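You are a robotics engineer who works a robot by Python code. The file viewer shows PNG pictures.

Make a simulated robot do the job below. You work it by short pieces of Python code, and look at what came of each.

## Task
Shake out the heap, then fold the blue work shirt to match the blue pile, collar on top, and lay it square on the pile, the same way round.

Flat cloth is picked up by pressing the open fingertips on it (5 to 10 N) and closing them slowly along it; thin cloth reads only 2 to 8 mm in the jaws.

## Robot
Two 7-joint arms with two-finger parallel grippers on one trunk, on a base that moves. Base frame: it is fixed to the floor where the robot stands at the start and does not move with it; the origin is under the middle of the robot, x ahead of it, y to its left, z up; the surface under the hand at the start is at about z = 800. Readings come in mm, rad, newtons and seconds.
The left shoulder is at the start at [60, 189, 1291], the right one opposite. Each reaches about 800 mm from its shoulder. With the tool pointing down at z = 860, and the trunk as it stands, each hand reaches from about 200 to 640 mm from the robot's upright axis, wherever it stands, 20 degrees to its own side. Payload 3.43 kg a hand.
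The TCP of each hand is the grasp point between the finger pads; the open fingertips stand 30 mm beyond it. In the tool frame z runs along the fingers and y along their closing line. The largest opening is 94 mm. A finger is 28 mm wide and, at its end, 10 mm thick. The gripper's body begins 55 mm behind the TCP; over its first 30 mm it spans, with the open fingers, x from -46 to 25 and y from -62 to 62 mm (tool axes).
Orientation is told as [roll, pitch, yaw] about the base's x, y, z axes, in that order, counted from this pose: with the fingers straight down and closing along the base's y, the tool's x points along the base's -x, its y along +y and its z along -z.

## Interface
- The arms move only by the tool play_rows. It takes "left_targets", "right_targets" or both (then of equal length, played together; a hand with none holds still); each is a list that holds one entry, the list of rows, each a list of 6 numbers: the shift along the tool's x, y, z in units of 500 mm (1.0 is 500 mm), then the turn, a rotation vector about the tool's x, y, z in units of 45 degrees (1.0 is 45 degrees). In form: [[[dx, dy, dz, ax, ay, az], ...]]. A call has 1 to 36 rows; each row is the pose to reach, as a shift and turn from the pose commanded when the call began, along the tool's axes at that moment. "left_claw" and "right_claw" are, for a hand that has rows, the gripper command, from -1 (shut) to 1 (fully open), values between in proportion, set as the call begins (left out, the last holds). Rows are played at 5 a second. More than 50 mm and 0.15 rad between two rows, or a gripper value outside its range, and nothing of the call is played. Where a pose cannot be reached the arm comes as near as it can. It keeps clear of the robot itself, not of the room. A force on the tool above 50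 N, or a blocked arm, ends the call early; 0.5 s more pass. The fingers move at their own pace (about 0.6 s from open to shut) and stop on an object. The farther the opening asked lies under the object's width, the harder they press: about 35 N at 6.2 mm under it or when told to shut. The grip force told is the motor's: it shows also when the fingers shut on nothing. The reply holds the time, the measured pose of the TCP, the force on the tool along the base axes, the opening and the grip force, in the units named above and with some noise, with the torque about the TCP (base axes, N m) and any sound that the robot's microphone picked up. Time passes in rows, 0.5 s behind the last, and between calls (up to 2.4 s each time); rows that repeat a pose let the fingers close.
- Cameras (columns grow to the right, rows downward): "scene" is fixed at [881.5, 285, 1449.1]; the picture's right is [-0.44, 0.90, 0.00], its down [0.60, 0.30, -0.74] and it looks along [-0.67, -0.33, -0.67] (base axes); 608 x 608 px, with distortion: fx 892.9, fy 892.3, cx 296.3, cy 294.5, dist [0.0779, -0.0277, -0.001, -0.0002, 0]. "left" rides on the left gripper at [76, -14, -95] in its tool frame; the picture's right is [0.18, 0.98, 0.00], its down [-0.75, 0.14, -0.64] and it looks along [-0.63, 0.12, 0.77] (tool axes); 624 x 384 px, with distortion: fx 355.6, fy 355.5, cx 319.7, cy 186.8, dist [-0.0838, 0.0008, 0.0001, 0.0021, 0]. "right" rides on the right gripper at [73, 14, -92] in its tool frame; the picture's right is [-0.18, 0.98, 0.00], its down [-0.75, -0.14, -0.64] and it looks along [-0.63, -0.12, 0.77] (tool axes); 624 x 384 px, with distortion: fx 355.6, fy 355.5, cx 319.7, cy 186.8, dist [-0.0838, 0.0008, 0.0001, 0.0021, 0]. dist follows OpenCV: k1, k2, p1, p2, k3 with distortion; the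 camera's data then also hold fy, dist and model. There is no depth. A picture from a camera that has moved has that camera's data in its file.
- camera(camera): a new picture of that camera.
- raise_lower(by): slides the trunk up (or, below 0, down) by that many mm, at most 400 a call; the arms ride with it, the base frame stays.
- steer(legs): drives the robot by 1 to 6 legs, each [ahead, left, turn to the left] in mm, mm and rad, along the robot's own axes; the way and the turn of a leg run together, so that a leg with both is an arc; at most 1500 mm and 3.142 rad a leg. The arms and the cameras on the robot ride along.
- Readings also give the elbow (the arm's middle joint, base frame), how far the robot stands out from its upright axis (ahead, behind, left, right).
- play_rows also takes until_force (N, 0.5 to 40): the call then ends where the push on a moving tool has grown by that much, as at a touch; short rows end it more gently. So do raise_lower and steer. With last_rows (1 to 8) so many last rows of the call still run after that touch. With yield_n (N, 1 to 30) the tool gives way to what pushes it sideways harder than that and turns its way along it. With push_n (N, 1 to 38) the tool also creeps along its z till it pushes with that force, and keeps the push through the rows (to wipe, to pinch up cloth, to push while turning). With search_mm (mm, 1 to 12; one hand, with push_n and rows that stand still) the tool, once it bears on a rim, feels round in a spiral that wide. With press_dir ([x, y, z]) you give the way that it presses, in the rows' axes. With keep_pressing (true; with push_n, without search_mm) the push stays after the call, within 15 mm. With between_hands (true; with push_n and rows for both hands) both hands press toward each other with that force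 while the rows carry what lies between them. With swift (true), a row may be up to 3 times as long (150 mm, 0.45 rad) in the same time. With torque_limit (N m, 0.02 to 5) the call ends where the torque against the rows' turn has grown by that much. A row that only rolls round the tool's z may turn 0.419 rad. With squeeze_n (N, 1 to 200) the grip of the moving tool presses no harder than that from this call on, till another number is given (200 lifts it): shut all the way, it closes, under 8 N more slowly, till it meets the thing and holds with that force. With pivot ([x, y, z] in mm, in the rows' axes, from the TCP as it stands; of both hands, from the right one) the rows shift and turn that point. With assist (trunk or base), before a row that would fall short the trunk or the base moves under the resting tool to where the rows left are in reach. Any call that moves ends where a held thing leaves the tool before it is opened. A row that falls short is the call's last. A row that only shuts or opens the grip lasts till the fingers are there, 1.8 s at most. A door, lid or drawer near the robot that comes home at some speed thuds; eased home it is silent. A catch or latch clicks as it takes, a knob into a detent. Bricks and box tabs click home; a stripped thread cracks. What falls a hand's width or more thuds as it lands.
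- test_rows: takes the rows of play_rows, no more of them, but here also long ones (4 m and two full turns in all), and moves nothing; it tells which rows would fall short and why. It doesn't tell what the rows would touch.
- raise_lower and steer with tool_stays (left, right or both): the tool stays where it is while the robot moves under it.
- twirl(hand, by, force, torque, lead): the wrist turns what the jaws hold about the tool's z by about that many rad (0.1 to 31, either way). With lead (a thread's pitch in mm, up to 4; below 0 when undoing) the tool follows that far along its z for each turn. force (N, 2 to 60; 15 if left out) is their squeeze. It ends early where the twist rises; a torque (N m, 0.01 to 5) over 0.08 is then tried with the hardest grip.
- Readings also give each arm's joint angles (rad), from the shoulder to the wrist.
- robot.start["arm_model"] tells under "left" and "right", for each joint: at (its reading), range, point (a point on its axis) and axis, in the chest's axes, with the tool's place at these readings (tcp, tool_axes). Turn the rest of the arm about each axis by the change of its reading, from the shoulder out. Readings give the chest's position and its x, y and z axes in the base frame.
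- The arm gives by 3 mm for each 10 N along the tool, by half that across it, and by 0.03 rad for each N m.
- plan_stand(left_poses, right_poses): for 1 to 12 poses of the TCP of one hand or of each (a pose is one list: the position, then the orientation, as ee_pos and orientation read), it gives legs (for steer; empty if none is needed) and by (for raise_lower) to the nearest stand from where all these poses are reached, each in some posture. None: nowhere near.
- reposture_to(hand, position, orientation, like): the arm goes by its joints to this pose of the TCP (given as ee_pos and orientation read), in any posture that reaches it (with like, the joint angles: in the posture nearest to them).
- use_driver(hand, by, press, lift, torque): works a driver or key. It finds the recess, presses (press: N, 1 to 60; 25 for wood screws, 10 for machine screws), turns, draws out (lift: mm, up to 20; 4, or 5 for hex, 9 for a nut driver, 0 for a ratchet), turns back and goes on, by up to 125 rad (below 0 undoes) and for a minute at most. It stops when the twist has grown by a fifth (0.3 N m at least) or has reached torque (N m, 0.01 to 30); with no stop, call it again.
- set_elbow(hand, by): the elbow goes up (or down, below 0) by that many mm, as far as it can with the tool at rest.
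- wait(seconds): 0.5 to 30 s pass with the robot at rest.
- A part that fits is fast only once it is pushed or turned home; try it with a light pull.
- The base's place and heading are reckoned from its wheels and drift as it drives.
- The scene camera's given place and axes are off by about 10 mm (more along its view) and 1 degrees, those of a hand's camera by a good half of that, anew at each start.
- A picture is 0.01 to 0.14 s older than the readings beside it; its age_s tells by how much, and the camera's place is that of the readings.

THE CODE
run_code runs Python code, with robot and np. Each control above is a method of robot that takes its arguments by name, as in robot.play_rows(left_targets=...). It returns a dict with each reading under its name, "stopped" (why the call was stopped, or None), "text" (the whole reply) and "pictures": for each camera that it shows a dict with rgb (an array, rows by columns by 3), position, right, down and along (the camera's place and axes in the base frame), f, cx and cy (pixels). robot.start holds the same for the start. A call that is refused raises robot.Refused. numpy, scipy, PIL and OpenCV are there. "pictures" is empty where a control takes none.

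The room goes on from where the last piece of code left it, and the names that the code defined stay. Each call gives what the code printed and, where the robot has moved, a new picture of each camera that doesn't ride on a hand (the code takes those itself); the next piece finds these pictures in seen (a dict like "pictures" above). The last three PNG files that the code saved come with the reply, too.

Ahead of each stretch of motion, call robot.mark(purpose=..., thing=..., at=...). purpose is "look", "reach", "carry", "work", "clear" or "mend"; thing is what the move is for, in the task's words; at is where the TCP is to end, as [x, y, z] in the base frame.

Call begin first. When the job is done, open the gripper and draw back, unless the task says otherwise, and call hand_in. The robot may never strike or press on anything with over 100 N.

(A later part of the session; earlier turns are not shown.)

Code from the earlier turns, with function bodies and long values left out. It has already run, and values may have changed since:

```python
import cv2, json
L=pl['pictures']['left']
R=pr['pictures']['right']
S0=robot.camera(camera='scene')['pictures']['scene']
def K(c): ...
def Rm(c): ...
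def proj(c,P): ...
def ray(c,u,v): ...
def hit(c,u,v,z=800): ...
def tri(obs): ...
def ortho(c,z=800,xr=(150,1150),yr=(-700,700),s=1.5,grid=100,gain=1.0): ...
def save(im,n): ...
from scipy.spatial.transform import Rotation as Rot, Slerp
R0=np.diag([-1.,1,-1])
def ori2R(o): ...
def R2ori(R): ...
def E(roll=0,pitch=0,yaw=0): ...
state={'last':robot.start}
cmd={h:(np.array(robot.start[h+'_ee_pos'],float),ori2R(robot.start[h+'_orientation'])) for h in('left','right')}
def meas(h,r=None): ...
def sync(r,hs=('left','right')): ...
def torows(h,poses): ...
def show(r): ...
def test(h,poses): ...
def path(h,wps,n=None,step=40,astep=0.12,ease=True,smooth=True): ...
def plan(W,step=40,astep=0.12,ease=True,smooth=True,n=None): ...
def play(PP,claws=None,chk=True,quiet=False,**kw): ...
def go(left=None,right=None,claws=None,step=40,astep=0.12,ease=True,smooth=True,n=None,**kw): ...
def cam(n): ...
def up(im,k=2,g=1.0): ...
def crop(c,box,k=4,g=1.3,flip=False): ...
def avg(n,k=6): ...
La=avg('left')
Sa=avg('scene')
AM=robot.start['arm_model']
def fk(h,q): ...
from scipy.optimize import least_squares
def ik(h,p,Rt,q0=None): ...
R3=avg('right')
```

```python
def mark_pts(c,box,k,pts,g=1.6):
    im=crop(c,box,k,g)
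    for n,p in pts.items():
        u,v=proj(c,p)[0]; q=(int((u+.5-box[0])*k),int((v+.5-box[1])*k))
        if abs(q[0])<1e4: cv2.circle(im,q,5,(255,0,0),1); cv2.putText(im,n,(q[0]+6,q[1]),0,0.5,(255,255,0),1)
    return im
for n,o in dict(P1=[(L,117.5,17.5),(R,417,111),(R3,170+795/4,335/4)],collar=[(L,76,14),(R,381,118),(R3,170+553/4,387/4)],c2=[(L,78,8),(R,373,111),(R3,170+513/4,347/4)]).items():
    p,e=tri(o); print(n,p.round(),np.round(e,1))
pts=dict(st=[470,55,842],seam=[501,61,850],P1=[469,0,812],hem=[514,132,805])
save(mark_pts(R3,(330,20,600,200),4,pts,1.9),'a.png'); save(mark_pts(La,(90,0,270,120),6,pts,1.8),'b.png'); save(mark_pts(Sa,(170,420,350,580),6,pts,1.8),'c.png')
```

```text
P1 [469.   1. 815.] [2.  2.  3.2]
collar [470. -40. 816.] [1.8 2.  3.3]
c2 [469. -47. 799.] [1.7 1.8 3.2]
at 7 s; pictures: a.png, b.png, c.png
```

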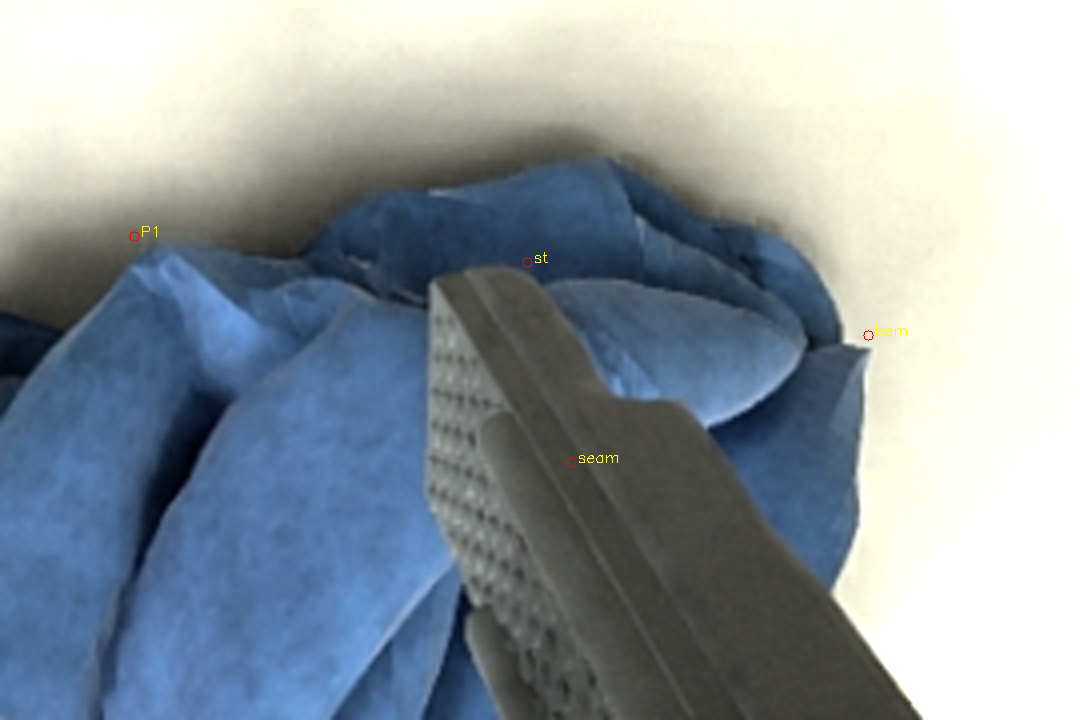

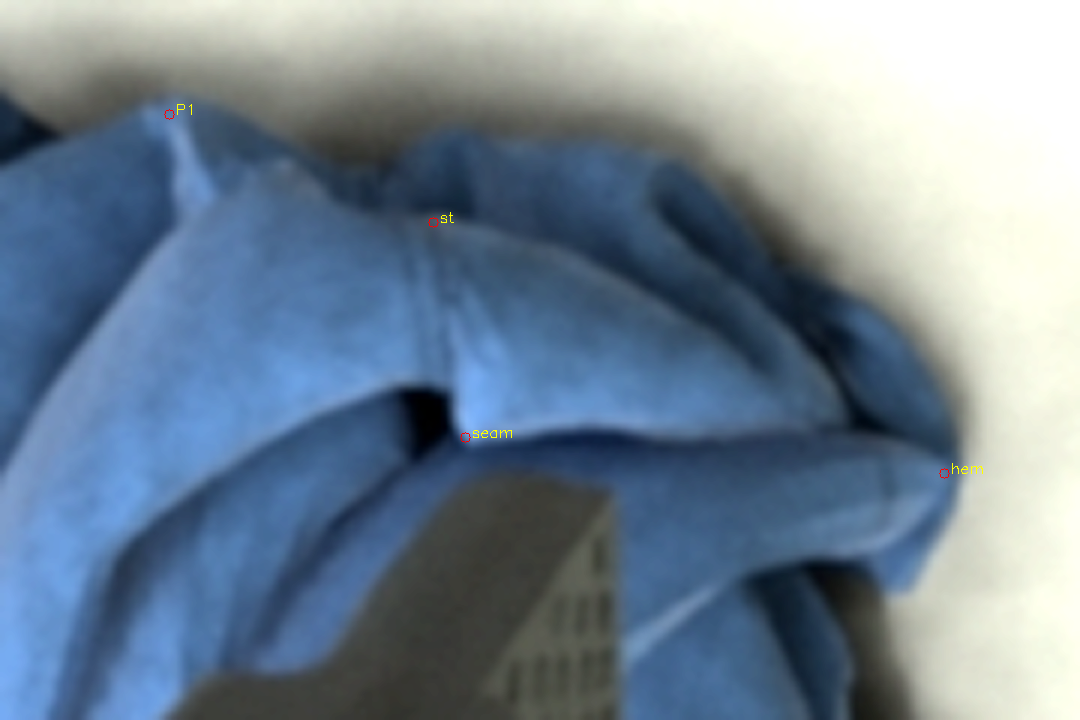

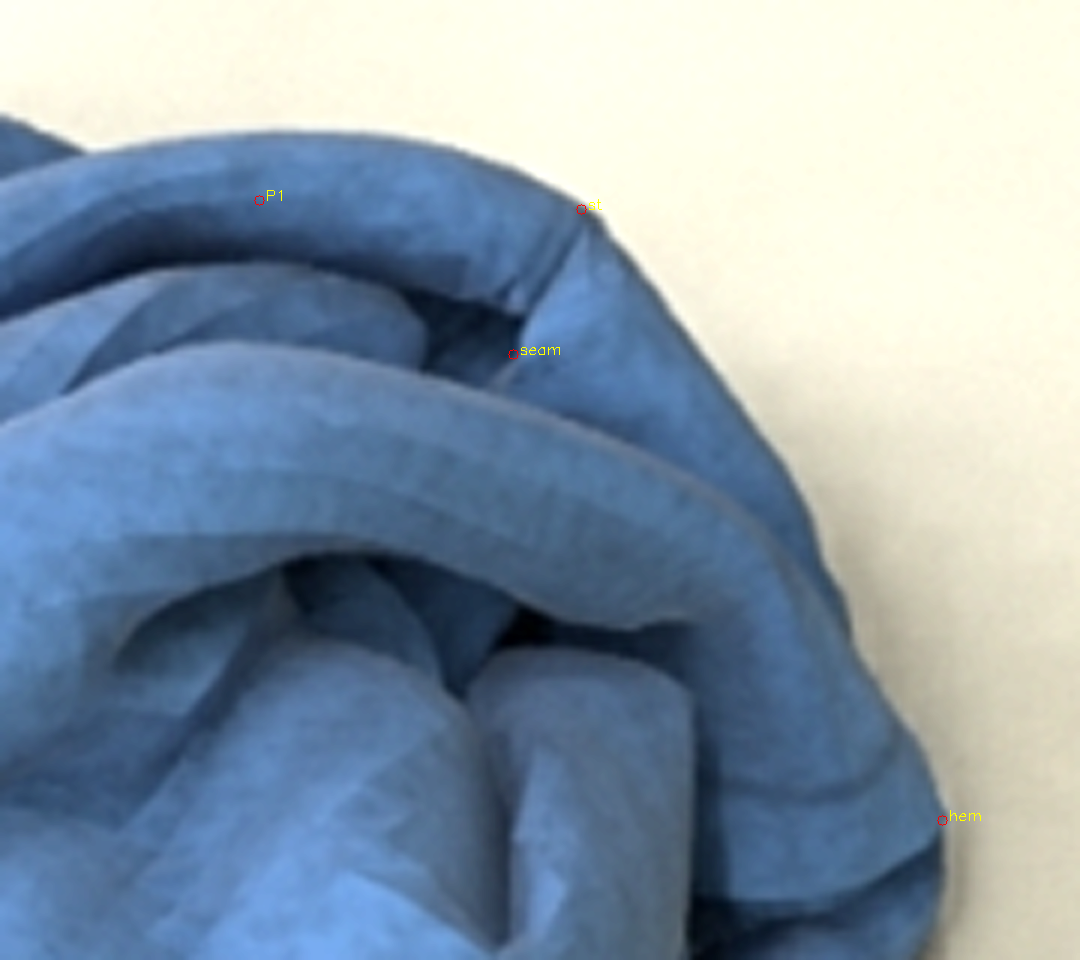

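```python
def RR(pitch=0,spin=0,yaw=0,roll=0):
    # spin about tool's own axis (as yaw when pointing down), then tilt forward by pitch (deg, + = fingers forward), roll (+ = fingers to the left), then yaw
    return (Rot.from_euler('z',yaw,degrees=True)*Rot.from_euler('x',roll,degrees=True)*Rot.from_euler('y',-pitch,degrees=True)*Rot.from_euler('z',spin,degrees=True)).as_matrix()@R0
def claw(mm): return float(np.clip(mm/94*2-1,-1,1))
def hold(hs,n,claws=None,**kw):
    return play({h:[cmd[h]]*n for h in hs},claws,chk=False,**kw)
Rg=RR(35,90); tip=np.array([485,46,832.]); tcp=tip-30*Rg[:,2]
robot.mark(purpose='reach',thing='shoulder of the blue work shirt',at=list(tcp))
r=go(right=[(tcp-45*Rg[:,2],Rg)],claws={'right':claw(46)},astep=0.14)
R4=avg('right',3); save(up(R4['rgb'],g=1.4),'r.png')
Sb=avg('scene',3); save(mark_pts(Sb,(120,300,380,580),4,pts,1.8),'c.png')
```

```text
t 10.5 stopped None
  left [426.2, 194.7, 1079.8] [0.  0.6 0.1] F [0.1, -0.1, -0.2] gap 93.8 grip 0.0 elb [275.0, 192.0, 1512.9]
  right [440.2, 45.9, 893.9] [-34.9   0.   90. ] F [0.2, -0.3, 0.7] gap 46.2 grip 0.0 elb [244.1, -24.0, 1315.1]
at 10 s; pictures: scene, r.png, c.png
```

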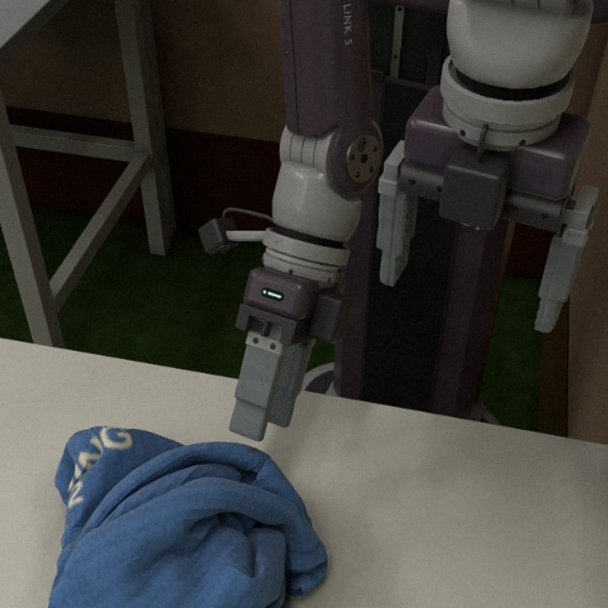

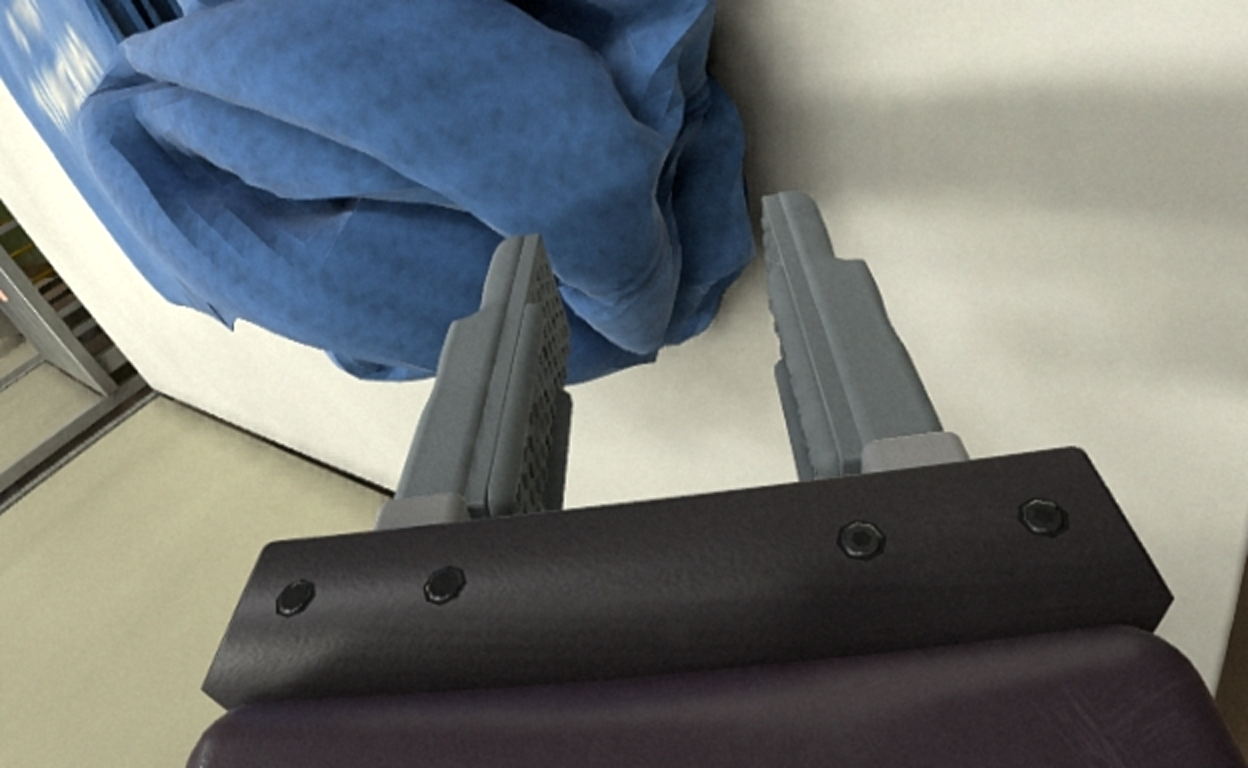

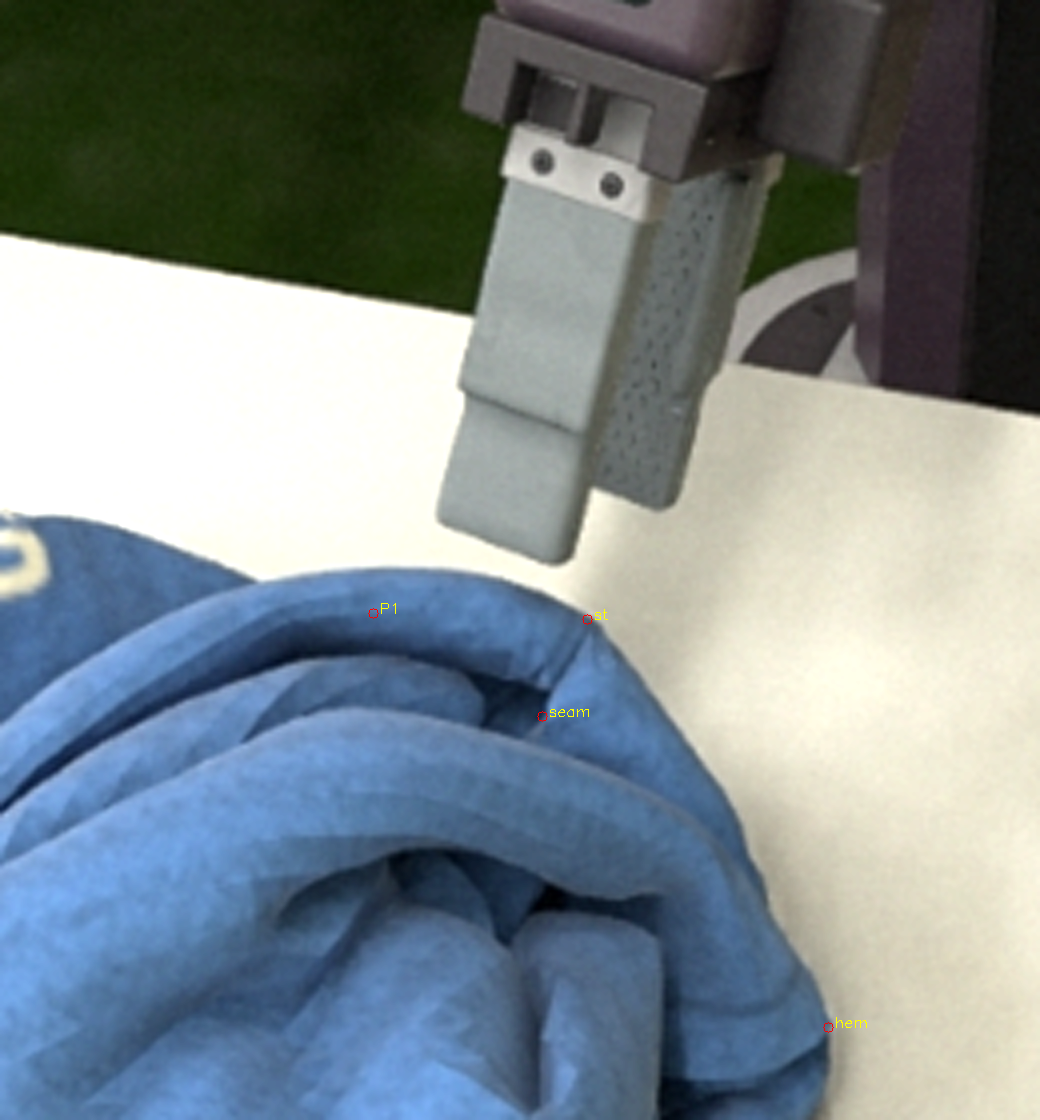

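```python
q=dict(pts); q.update(a=tip+23*Rg[:,1],b=tip-23*Rg[:,1],t=tip)
save(mark_pts(R4,(200,20,420,220),5,q,1.7),'a.png')
print(tri([(R4,332,135),(L,161,38),(R3,330+520/4,20+292/4)]))
print(tri([(R4,282,144),(L,166,72)]))
```

```text
(array([468.70772793,  56.09521841, 850.3398513 ]), [3.6770679361400695, 1.3831119661013127, 4.7707884106431395])
(array([494.77487777,  64.61857459, 859.63533069]), [1.5261223207303378, 1.5261223207304677])
at 10 s; pictures: a.png
```

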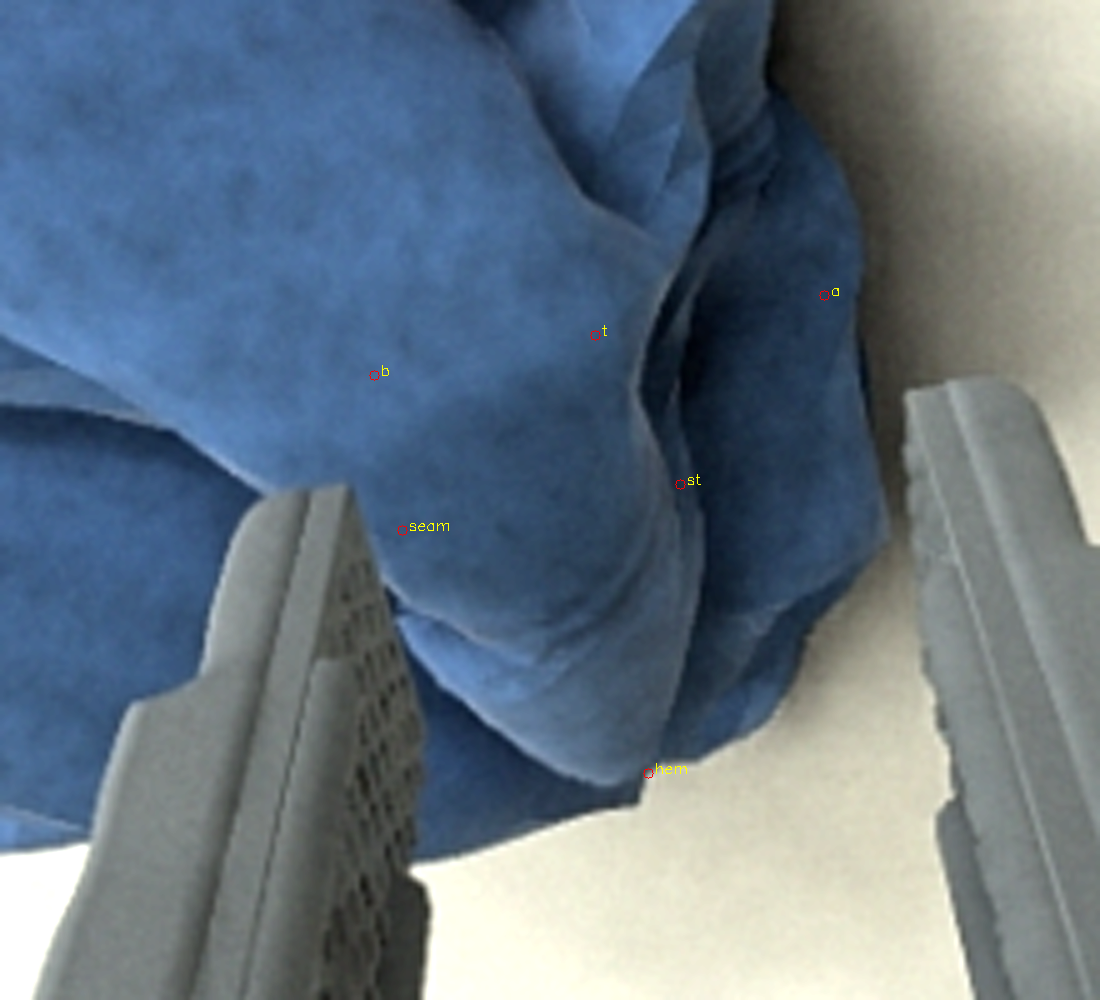

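```python
tip=np.array([488,48,836.]); tcp=tip-30*Rg[:,2]
r=go(right=[(tcp,Rg)],step=15)
r=hold(['right'],5,{'right':-1})
R5=cam('right'); save(up(R5['rgb'],g=1.4),'r.png')
```

```text
t 11.8 stopped None
  left [426.3, 194.7, 1079.8] [0.  0.6 0.1] F [0.3, 0.0, -0.1] gap 93.8 grip 0.1 elb [275.0, 192.0, 1512.9]
  right [469.4, 47.7, 861.0] [-34.8   0.   89.9] F [-0.4, -0.2, 0.9] gap 46.2 grip 0.0 elb [262.1, -24.9, 1278.0]
t 13.6 stopped None
  left [426.3, 194.7, 1079.8] [0.  0.6 0.1] F [0.0, 0.2, -0.1] gap 93.8 grip 0.0 elb [275.0, 192.0, 1512.9]
  right [469.2, 48.4, 861.8] [-34.8   0.   89.9] F [-0.4, -0.3, 1.0] gap 3.7 grip 35.2 elb [261.9, -24.0, 1279.0]
at 14 s; pictures: scene, r.png
```

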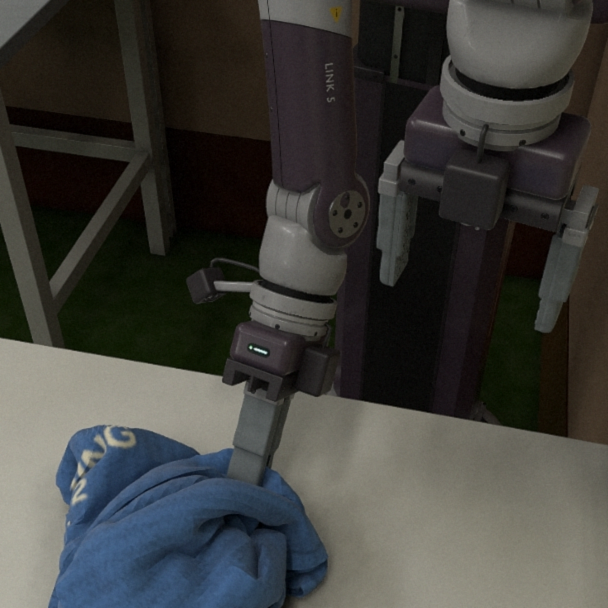

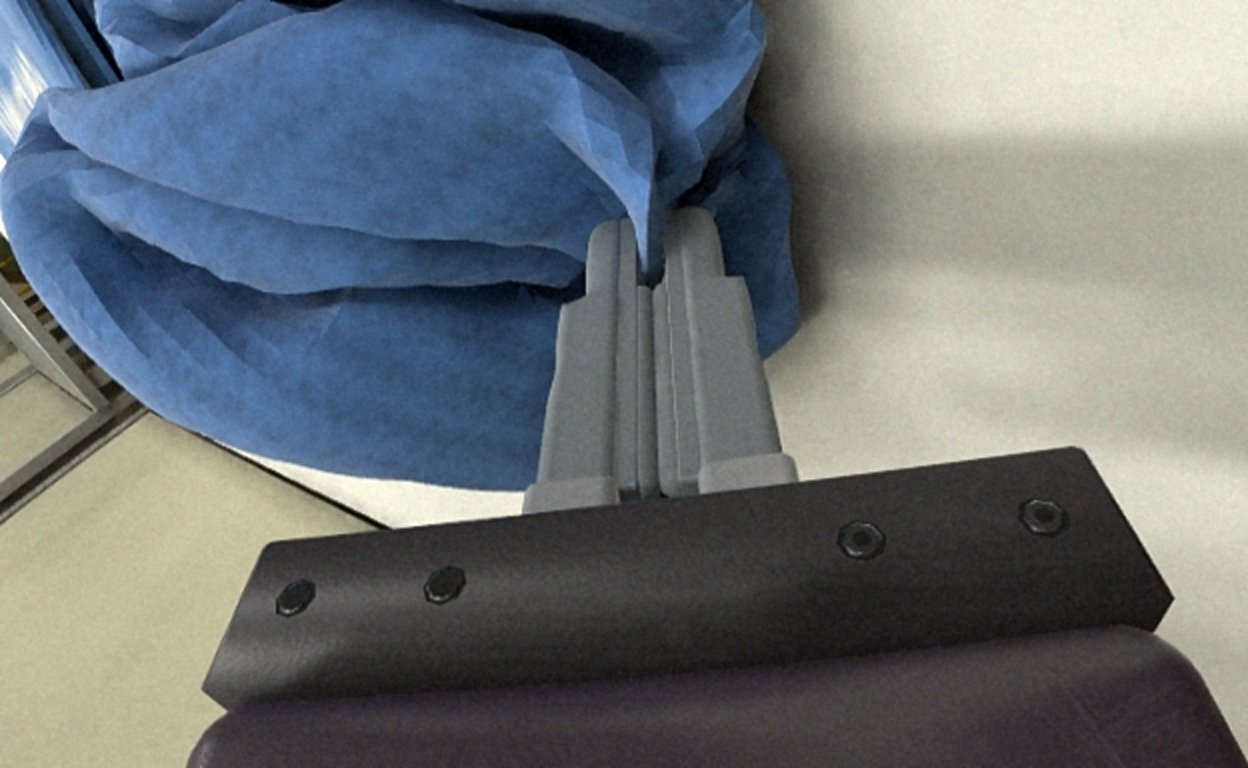

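```python
robot.mark(purpose='work',thing='blue work shirt (lift out of the heap)',at=[450,-10,1560])
r=robot.raise_lower(by=120); sync(r); show(r)
W=[([450,20,1200],RR(40,50)),([445,0,1400],RR(55,-30)),([450,-10,1560],RR(65,-90))]
r=go(right=W,astep=0.13)
r=robot.wait(seconds=1.5); state['last']=r; show(r)
save(up(cam('right')['rgb'],1,1.4),'r.png'); save(up(cam('left')['rgb'],1,1.4),'l.png')
```

```text
t 15.8 stopped None
  left [426.7, 195.4, 1199.1] [0.  0.6 0.1] F [0.0, 0.0, 0.0] gap 93.8 grip 0.0 elb [275.0, 192.1, 1633.1]
  right [470.3, 48.5, 980.5] [-34.8   0.   89.9] F [0.0, -0.1, 0.4] gap 3.7 grip 34.9 elb [264.2, -23.1, 1398.9]
NOT PLAYED: right hand would fall short: row 24, 25, 26, 27 (row 24: joint 2, 7 at its end (1 is at the shoulder); short by 8.0 mm and 0.07 rad; another posture of the arm reaches the last pose; with assist the robot looks for a place from which the rows are in reach)
t 18.1 stopped None
  left [426.2, 195.1, 1199.8] [0.  0.6 0.1] F [0.0, 0.2, -0.2] gap 93.8 grip 0.1 elb [275.0, 192.1, 1633.1]
  right [469.9, 48.4, 980.9] [-34.8   0.   89.9] F [0.1, 0.1, 0.3] gap 3.7 grip 34.6 elb [264.2, -23.1, 1398.9]
at 18 s; pictures: scene, r.png, l.png
```

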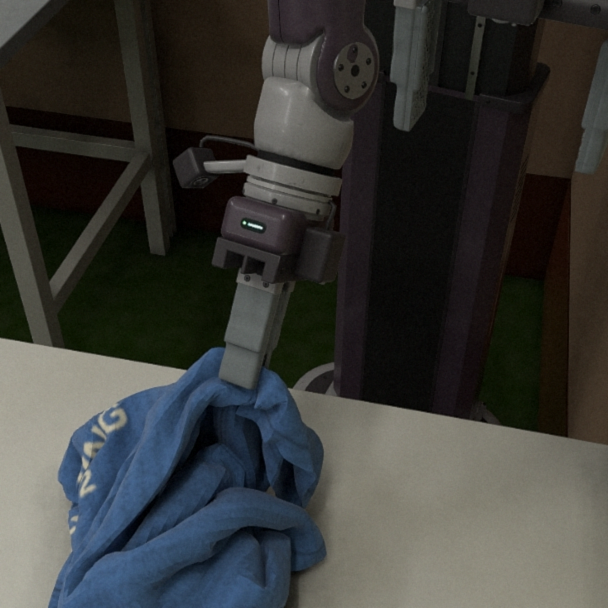

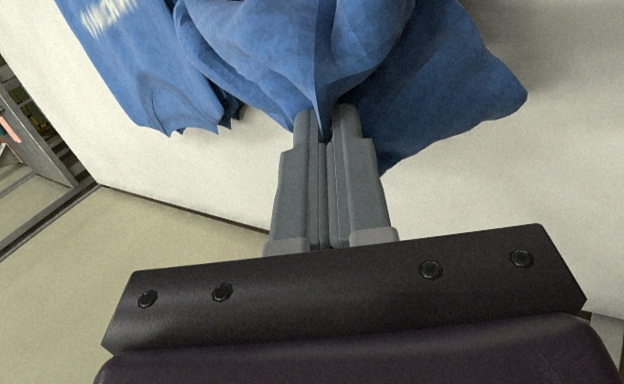

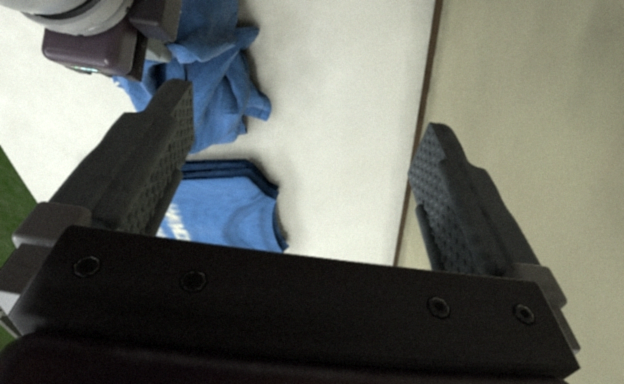

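```python
print(state['last']['right_joint angles'],state['last']['chest position'])
def tst(left=None,right=None,**kw):
    W={h:w for h,w in(('left',left),('right',right)) if w}
    PP=plan(W,**kw); N=len(next(iter(PP.values())))
    t=robot.test_rows(**{h+'_targets':[torows(h,p[:36])] for h,p in PP.items()})['text']; print(N,t)
for W in ([([450,20,1200],RR(35,50,25)),([450,0,1400],RR(42,-30,25)),([450,-10,1560],RR(55,-115,25))],
          [([450,20,1200],RR(35,50,25)),([450,0,1400],RR(42,-30,25)),([460,-10,1560],RR(48,-115,25))],
          [([450,20,1200],RR(35,50,25)),([470,0,1400],RR(50,-30,23)),([490,-10,1560],RR(60,-110,23))]):
    tst(right=W,astep=0.13)
```

```text
[-0.682, 0.991, 1.005, 0.848, -2.046, 0.417, 1.103] [2.5, 1.2, 1409.4]
30 right hand would fall short: row 29, 30 (row 29: joint 7 at its end (1 is at the shoulder); short by 1.0 mm and 0.559 rad; another posture of the arm reaches the last pose; with assist the robot looks for a place from which the rows are in reach)
30 right hand would fall short: row 29, 30 (row 29: joint 7 at its end (1 is at the shoulder); short by 2.0 mm and 0.82 rad; another posture of the arm reaches the last pose; with assist the robot looks for a place from which the rows are in reach)
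29 right hand would fall short: row 28, 29 (row 28: joint 7 at its end (1 is at the shoulder); short by 2.0 mm and 0.367 rad; another posture of the arm reaches the last pose; with assist the robot looks for a place from which the rows are in reach)
at 18 s; pictures: scene
```

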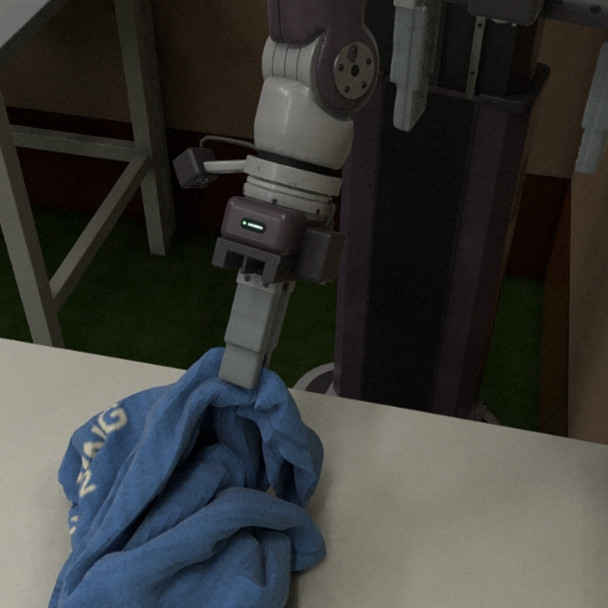

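```python
for W in ([([450,10,1180],RR(12,60,0)),([450,0,1380],RR(20,-15,10)),([460,-10,1560],RR(42,-105,20))],
          [([450,10,1180],RR(12,60,0)),([450,0,1380],RR(20,-15,10)),([470,-10,1560],RR(50,-105,20))],
          [([450,10,1180],RR(12,60,0)),([450,0,1380],RR(20,-15,10)),([470,-10,1560],RR(60,-105,20))]):
    tst(right=W,astep=0.13)
```

```text
27 every row is in reach
28 every row is in reach
28 right hand would fall short: row 28 (row 28: joint 7 at its end (1 is at the shoulder); short by 2.0 mm and 0.244 rad; another posture of the arm reaches the last pose; with assist the robot looks for a place from which the rows are in reach)
at 18 s; pictures: scene
```

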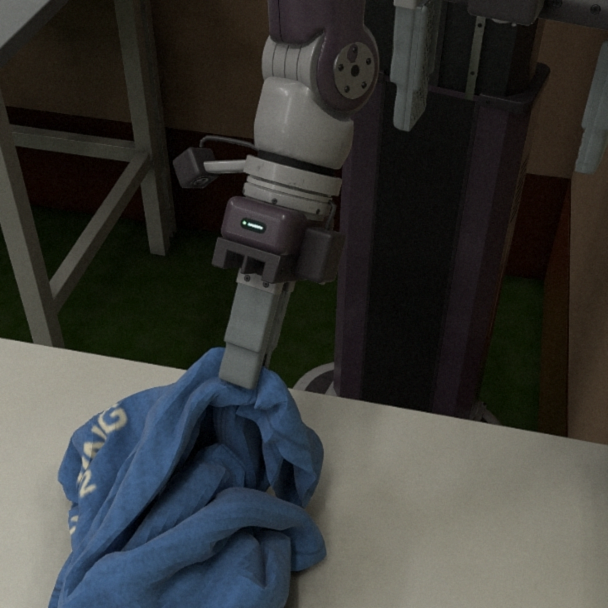

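```python
W=[([450,10,1180],RR(12,60,0)),([450,0,1380],RR(20,-15,10)),([460,-10,1560],RR(42,-105,20))]
r=go(right=W,astep=0.13)
print(r['right_joint angles'])
save(up(cam('right')['rgb'],1,1.4),'r.png'); save(up(cam('left')['rgb'],1,1.4),'l.png')
```

```text
t 23.8 stopped None
  left [426.2, 194.5, 1200.1] [0.  0.6 0.1] F [0.3, 0.1, -0.1] gap 93.8 grip 0.0 elb [275.0, 192.1, 1633.1]
  right [457.2, -11.4, 1560.8] [ 41.4  10.2 -81.1] F [-0.1, -0.1, -1.1] gap 3.7 grip 35.1 elb [81.1, -178.9, 1729.9]
[-0.452, 0.11, -0.293, 1.943, -0.11, 0.644, 1.998]
at 26 s; pictures: scene, r.png, l.png
```

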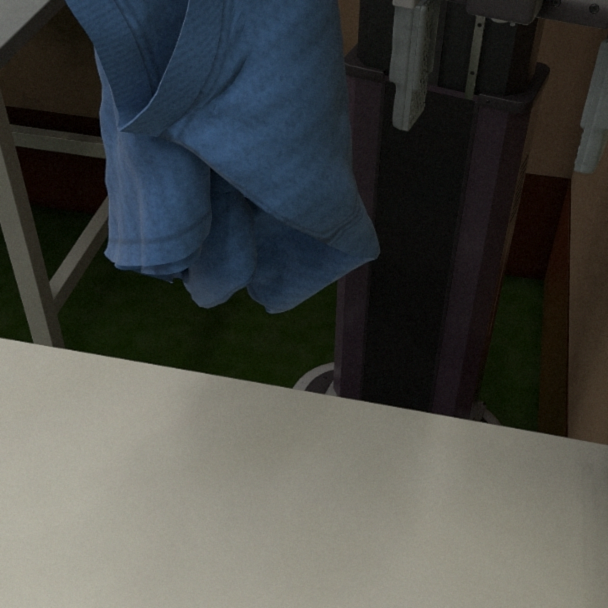

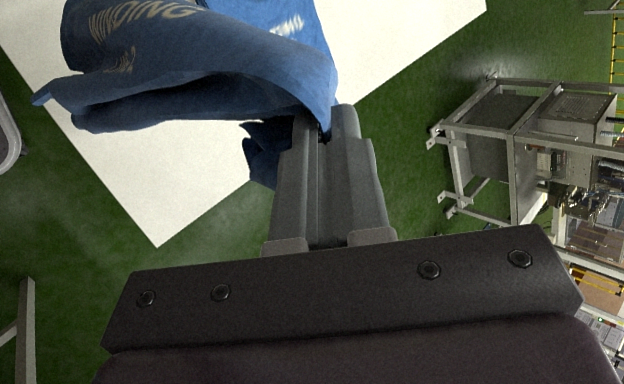

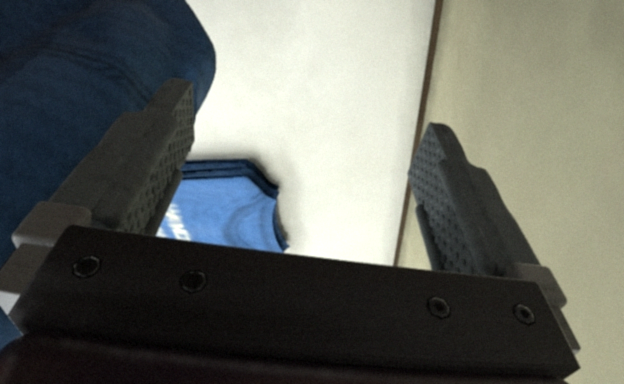

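```python
r=robot.wait(seconds=2); state['last']=r; show(r)
S2=avg('scene',4); L2=avg('left',4); R6=avg('right',2)
save(crop(S2,(40,0,440,330),3,2.2),'a.png'); save(crop(L2,(0,0,330,384),3,3.0),'b.png'); save(up(R6['rgb'],2,1.5),'r.png')
```

```text
t 28.3 stopped None
  left [426.3, 194.5, 1200.1] [0.  0.6 0.1] F [0.1, 0.0, -0.1] gap 93.8 grip 0.1 elb [275.0, 192.1, 1633.1]
  right [457.4, -11.5, 1560.5] [ 41.4  10.2 -81. ] F [-0.4, 0.0, -0.6] gap 3.7 grip 35.2 elb [81.1, -178.9, 1729.9]
at 28 s; pictures: scene, a.png, b.png, r.png
```

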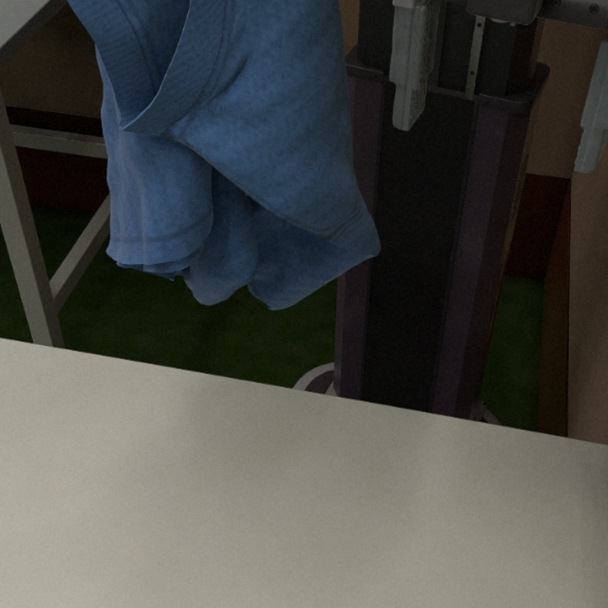

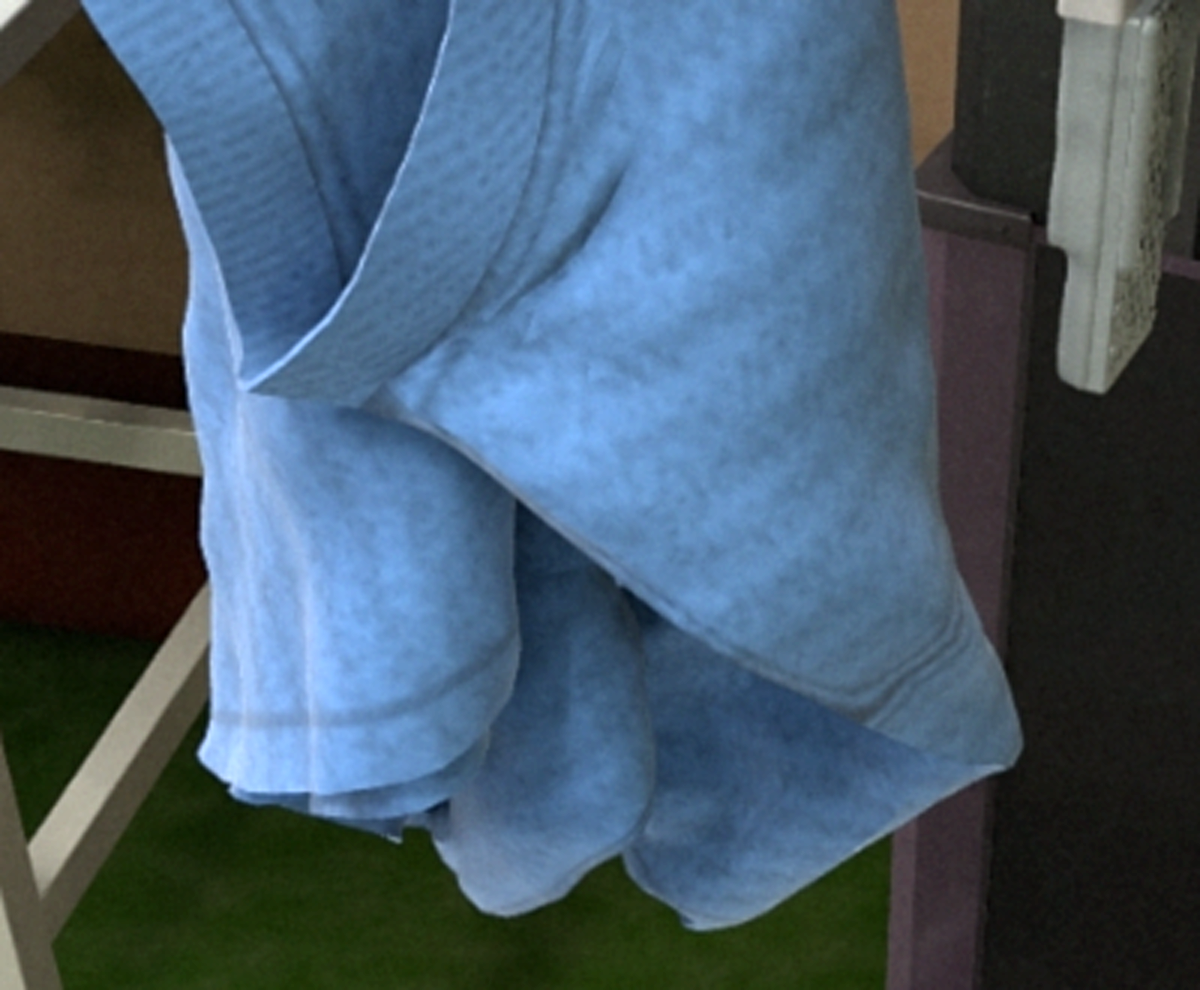

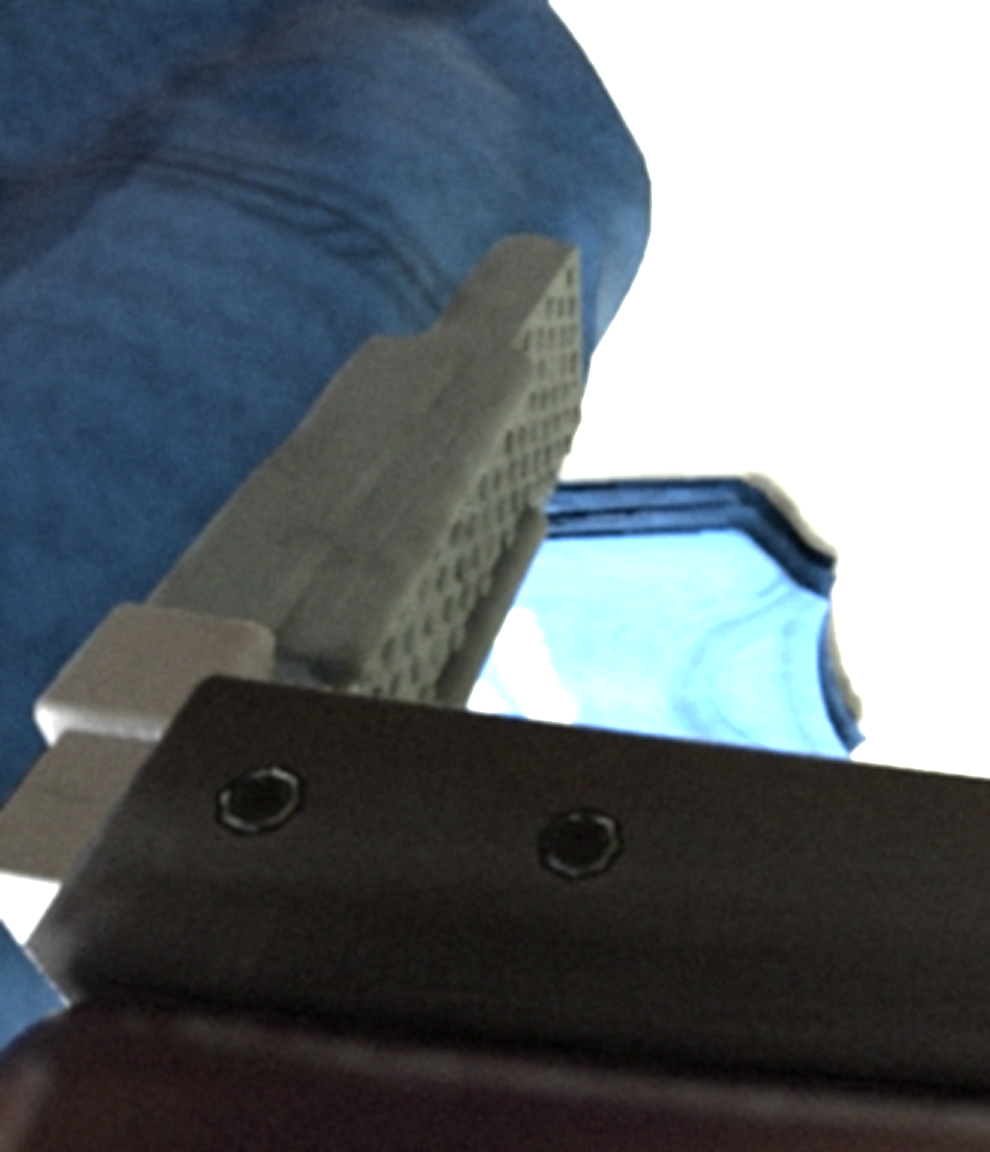

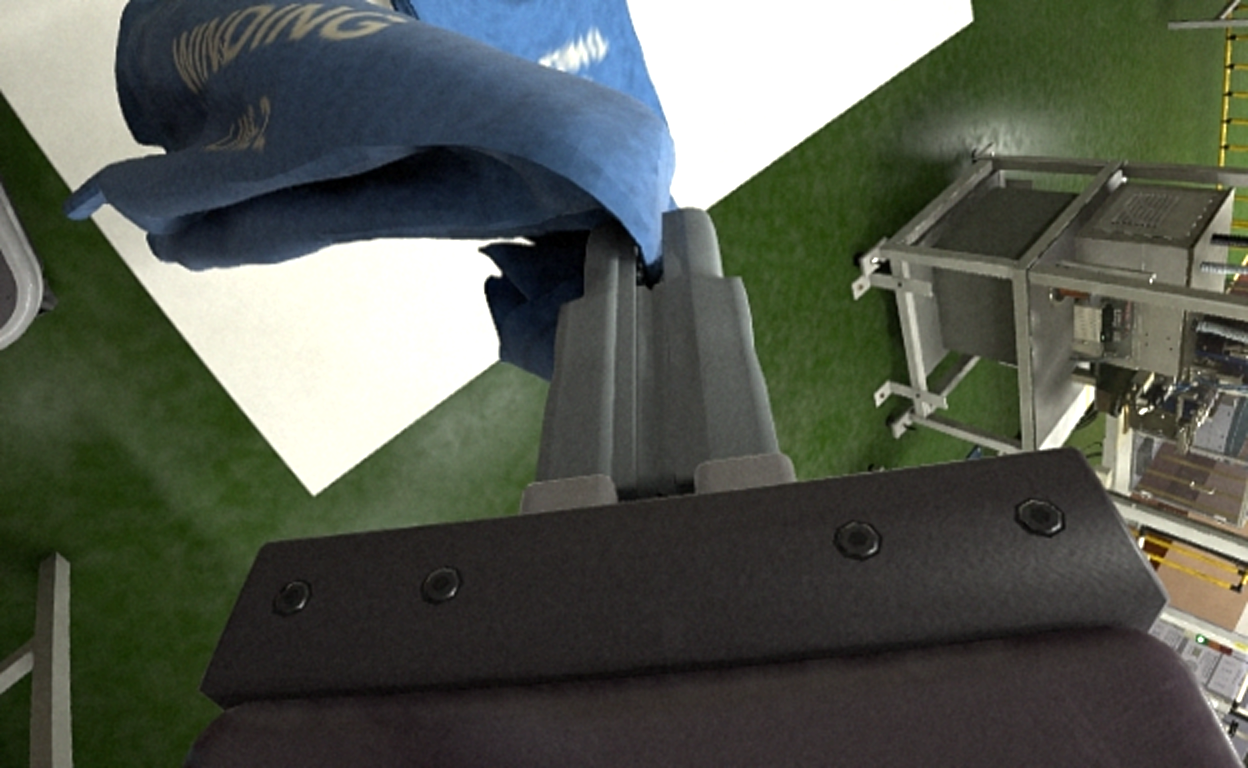

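```python
for n,(u,v) in dict(tip=(329.3,240),seamend=(360,199),collar=(121,129),sleeve=(379,254)).items():
    print(n)
    for z in range(1060,1300,30):
        p=hit(S2,u,v,z); print('  ',p.round(),proj(L2,p)[0].round(), proj(R6,p)[0].round())
```

```text
tip
   [ 433.   91. 1060.] [160.  34.] [65. 32.]
   [ 468.  106. 1090.] [170. 105.] [89. 12.]
   [ 502.  121. 1120.] [182. 179.] [115. -10.]
   [ 537.  136. 1150.] [195. 253.] [144. -32.]
   [ 572.  151. 1180.] [209. 326.] [175. -55.]
   [ 606.  166. 1210.] [224. 397.] [207. -79.]
   [ 641.  181. 1240.] [239. 462.] [ 243. -104.]
   [ 675.  196. 1270.] [254. 521.] [ 280. -129.]
seamend
   [ 379.   91. 1060.] [156. -59.] [22. 42.]
   [ 418.  106. 1090.] [166.  26.] [48. 20.]
   [ 457.  121. 1120.] [178. 116.] [77. -3.]
   [ 496.  136. 1150.] [193. 206.] [109. -27.]
   [ 534.  151. 1180.] [208. 294.] [143. -52.]
   [ 573.  166. 1210.] [224. 377.] [180. -78.]
   [ 612.  181. 1240.] [241. 452.] [ 219. -104.]
   [ 650.  196. 1270.] [257. 518.] [ 260. -130.]
collar
   [ 377. -121. 1060.] [-10000. -10000.] [ 86. 189.]
   [ 416.  -90. 1090.] [-10000. -10000.] [106. 164.]
   [ 455.  -59. 1120.] [-10000. -10000.] [128. 137.]
   [ 494.  -27. 1150.] [-76. 163.] [153. 108.]
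   [ 533.    4. 1180.] [-39. 255.] [180.  76.]
   [ 571.   35. 1210.] [  6. 345.] [210.  42.]
   [ 610.   67. 1240.] [ 54. 428.] [243.   6.]
   [ 649.   98. 1270.] [104. 501.] [278. -33.]
sleeve
   [ 432.  128. 1060.] [216.  41.] [54.  4.]
   [ 467.  140. 1090.] [223. 112.] [ 79. -15.]
   [ 502.  152. 1120.] [231. 185.] [106. -36.]
   [ 536.  164. 1150.] [240. 258.] [136. -57.]
   [ 571.  176. 1180.] [249. 330.] [168. -79.]
   [ 606.  188. 1210.] [259. 399.] [ 202. -101.]
   [ 640.  200. 1240.] [269. 464.] [ 238. -123.]
   [ 675.  213. 1270.] [279. 522.] [ 276. -146.]
at 28 s; pictures: none, as the robot has not moved
```

```python
print(tri([(S2,173,280),(R6,34,107)]), tri([(S2,107,252),(R6,76,118)]))
print(state['last']['left_joint angles'])
def frame(z,y):
    z=np.array(z,float);z/=np.linalg.norm(z);y=np.array(y,float);y-=z*(y@z);y/=np.linalg.norm(y);return np.c_[np.cross(y,z),y,z]
Wr=[([520,-10,1560],RR(44,-50,20)),([570,0,1560],RR(48,15,20))]
Wl=[([390,190,1160],RR(40,0,-20)),([390,110,1125],RR(80,0,-48))]
tst(left=Wl,right=Wr,astep=0.11)
q,e=ik('left',np.array([390,110,1125])-state['last']['chest position'],RR(80,0,-48)); print(q.round(2),e,(fk('left',q)[2]+state['last']['chest position']).round())
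```

```text
(array([380.4053064 , -31.2110337 , 941.32723695]), [43.92963263341714, 43.9296326334172]) (array([430.05329685, -59.16361861, 995.62139266]), [40.550634582691885, 40.55063458269192])
[0.014, 0.496, 0.323, 1.862, -0.002, 0.471, -0.01]
21 left hand would fall short: row 15, 16, 17, 18, 19, 20, 21 (row 15: joint 3, 6, 7 at its end (1 is at the shoulder); short by 10.0 mm and 0.087 rad; another posture of the arm reaches the last pose; with assist the robot looks for a place from which the rows are in reach)
[ 0.35  0.96  0.89  1.67 -1.15 -1.54 -0.34] 4.0060597372002836e-05 [[  60.  189. 1310.]
 [  60.  189. 1410.]
 [ 182.  233. 1501.]
 [ 317.  283. 1425.]
 [ 317.  283. 1332.]
 [ 255.  260. 1161.]
 [ 301.  209. 1148.]]
at 28 s; pictures: scene
```

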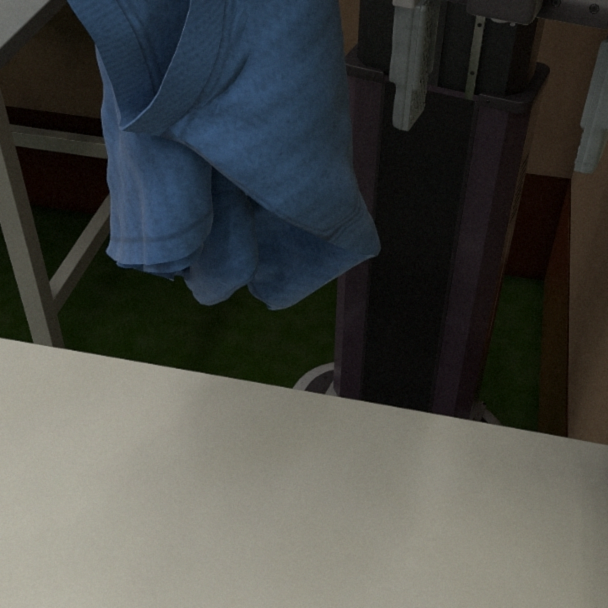

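```python
def polar(h,rad,ang,z,pitch,spin=0):
    sh=np.array([60,189 if h=='left' else -189.])
    a=np.radians(ang); return ([sh[0]+rad*np.cos(a),sh[1]+rad*np.sin(a),z],RR(pitch,spin,ang))
Wr=[([500,-25,1560],RR(44,-70,19)),([530,-45,1560],RR(46,-35,17)),([550,-60,1560],RR(47,0,15)),([555,-65,1560],RR(48,35,15))]
Wl=[polar('left',355,0,1190,20),polar('left',355,-8,1165,42),polar('left',365,-22,1140,64),polar('left',385,-36,1125,80)]
tst(left=Wl,right=Wr,astep=0.11)
```

```text
24 every row is in reach
at 28 s; pictures: scene
```

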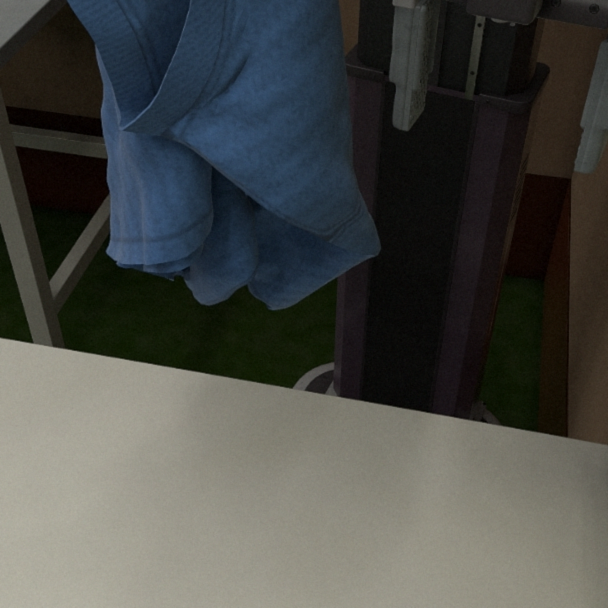

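```python
robot.mark(purpose='reach',thing='other shoulder of the blue work shirt',at=Wl[-1][0])
r=go(left=Wl,right=Wr,astep=0.11,claws={'left':claw(70)})
r=robot.wait(seconds=1.5); state['last']=r
print(r['left_joint angles'],r['right_joint angles'])
S3=avg('scene',3); L3=avg('left',3); R7=avg('right',2)
save(up(L3['rgb'][::-1,::-1].copy(),2,1.6),'l.png'); save(up(R7['rgb'],1,1.5),'r.png');save(crop(S3,(0,0,400,400),2,2.0),'a.png')
```

```text
t 34.0 stopped None
  left [370.4, -38.8, 1125.8] [  1.3 -79.8 -37.2] F [0.2, 0.8, -0.1] gap 70.0 grip 0.0 elb [233.0, 59.1, 1433.1]
  right [552.5, -66.5, 1561.0] [-32.7 -37.8  61.2] F [-0.4, -0.4, -0.7] gap 3.7 grip 34.6 elb [137.9, -170.0, 1722.2]
[-0.642, 0.628, 1.44, 1.326, 0.017, -1.649, 0.0] [-0.239, 0.257, -0.222, 1.751, 0.031, 0.511, -0.649]
at 36 s; pictures: scene, l.png, r.png, a.png
```

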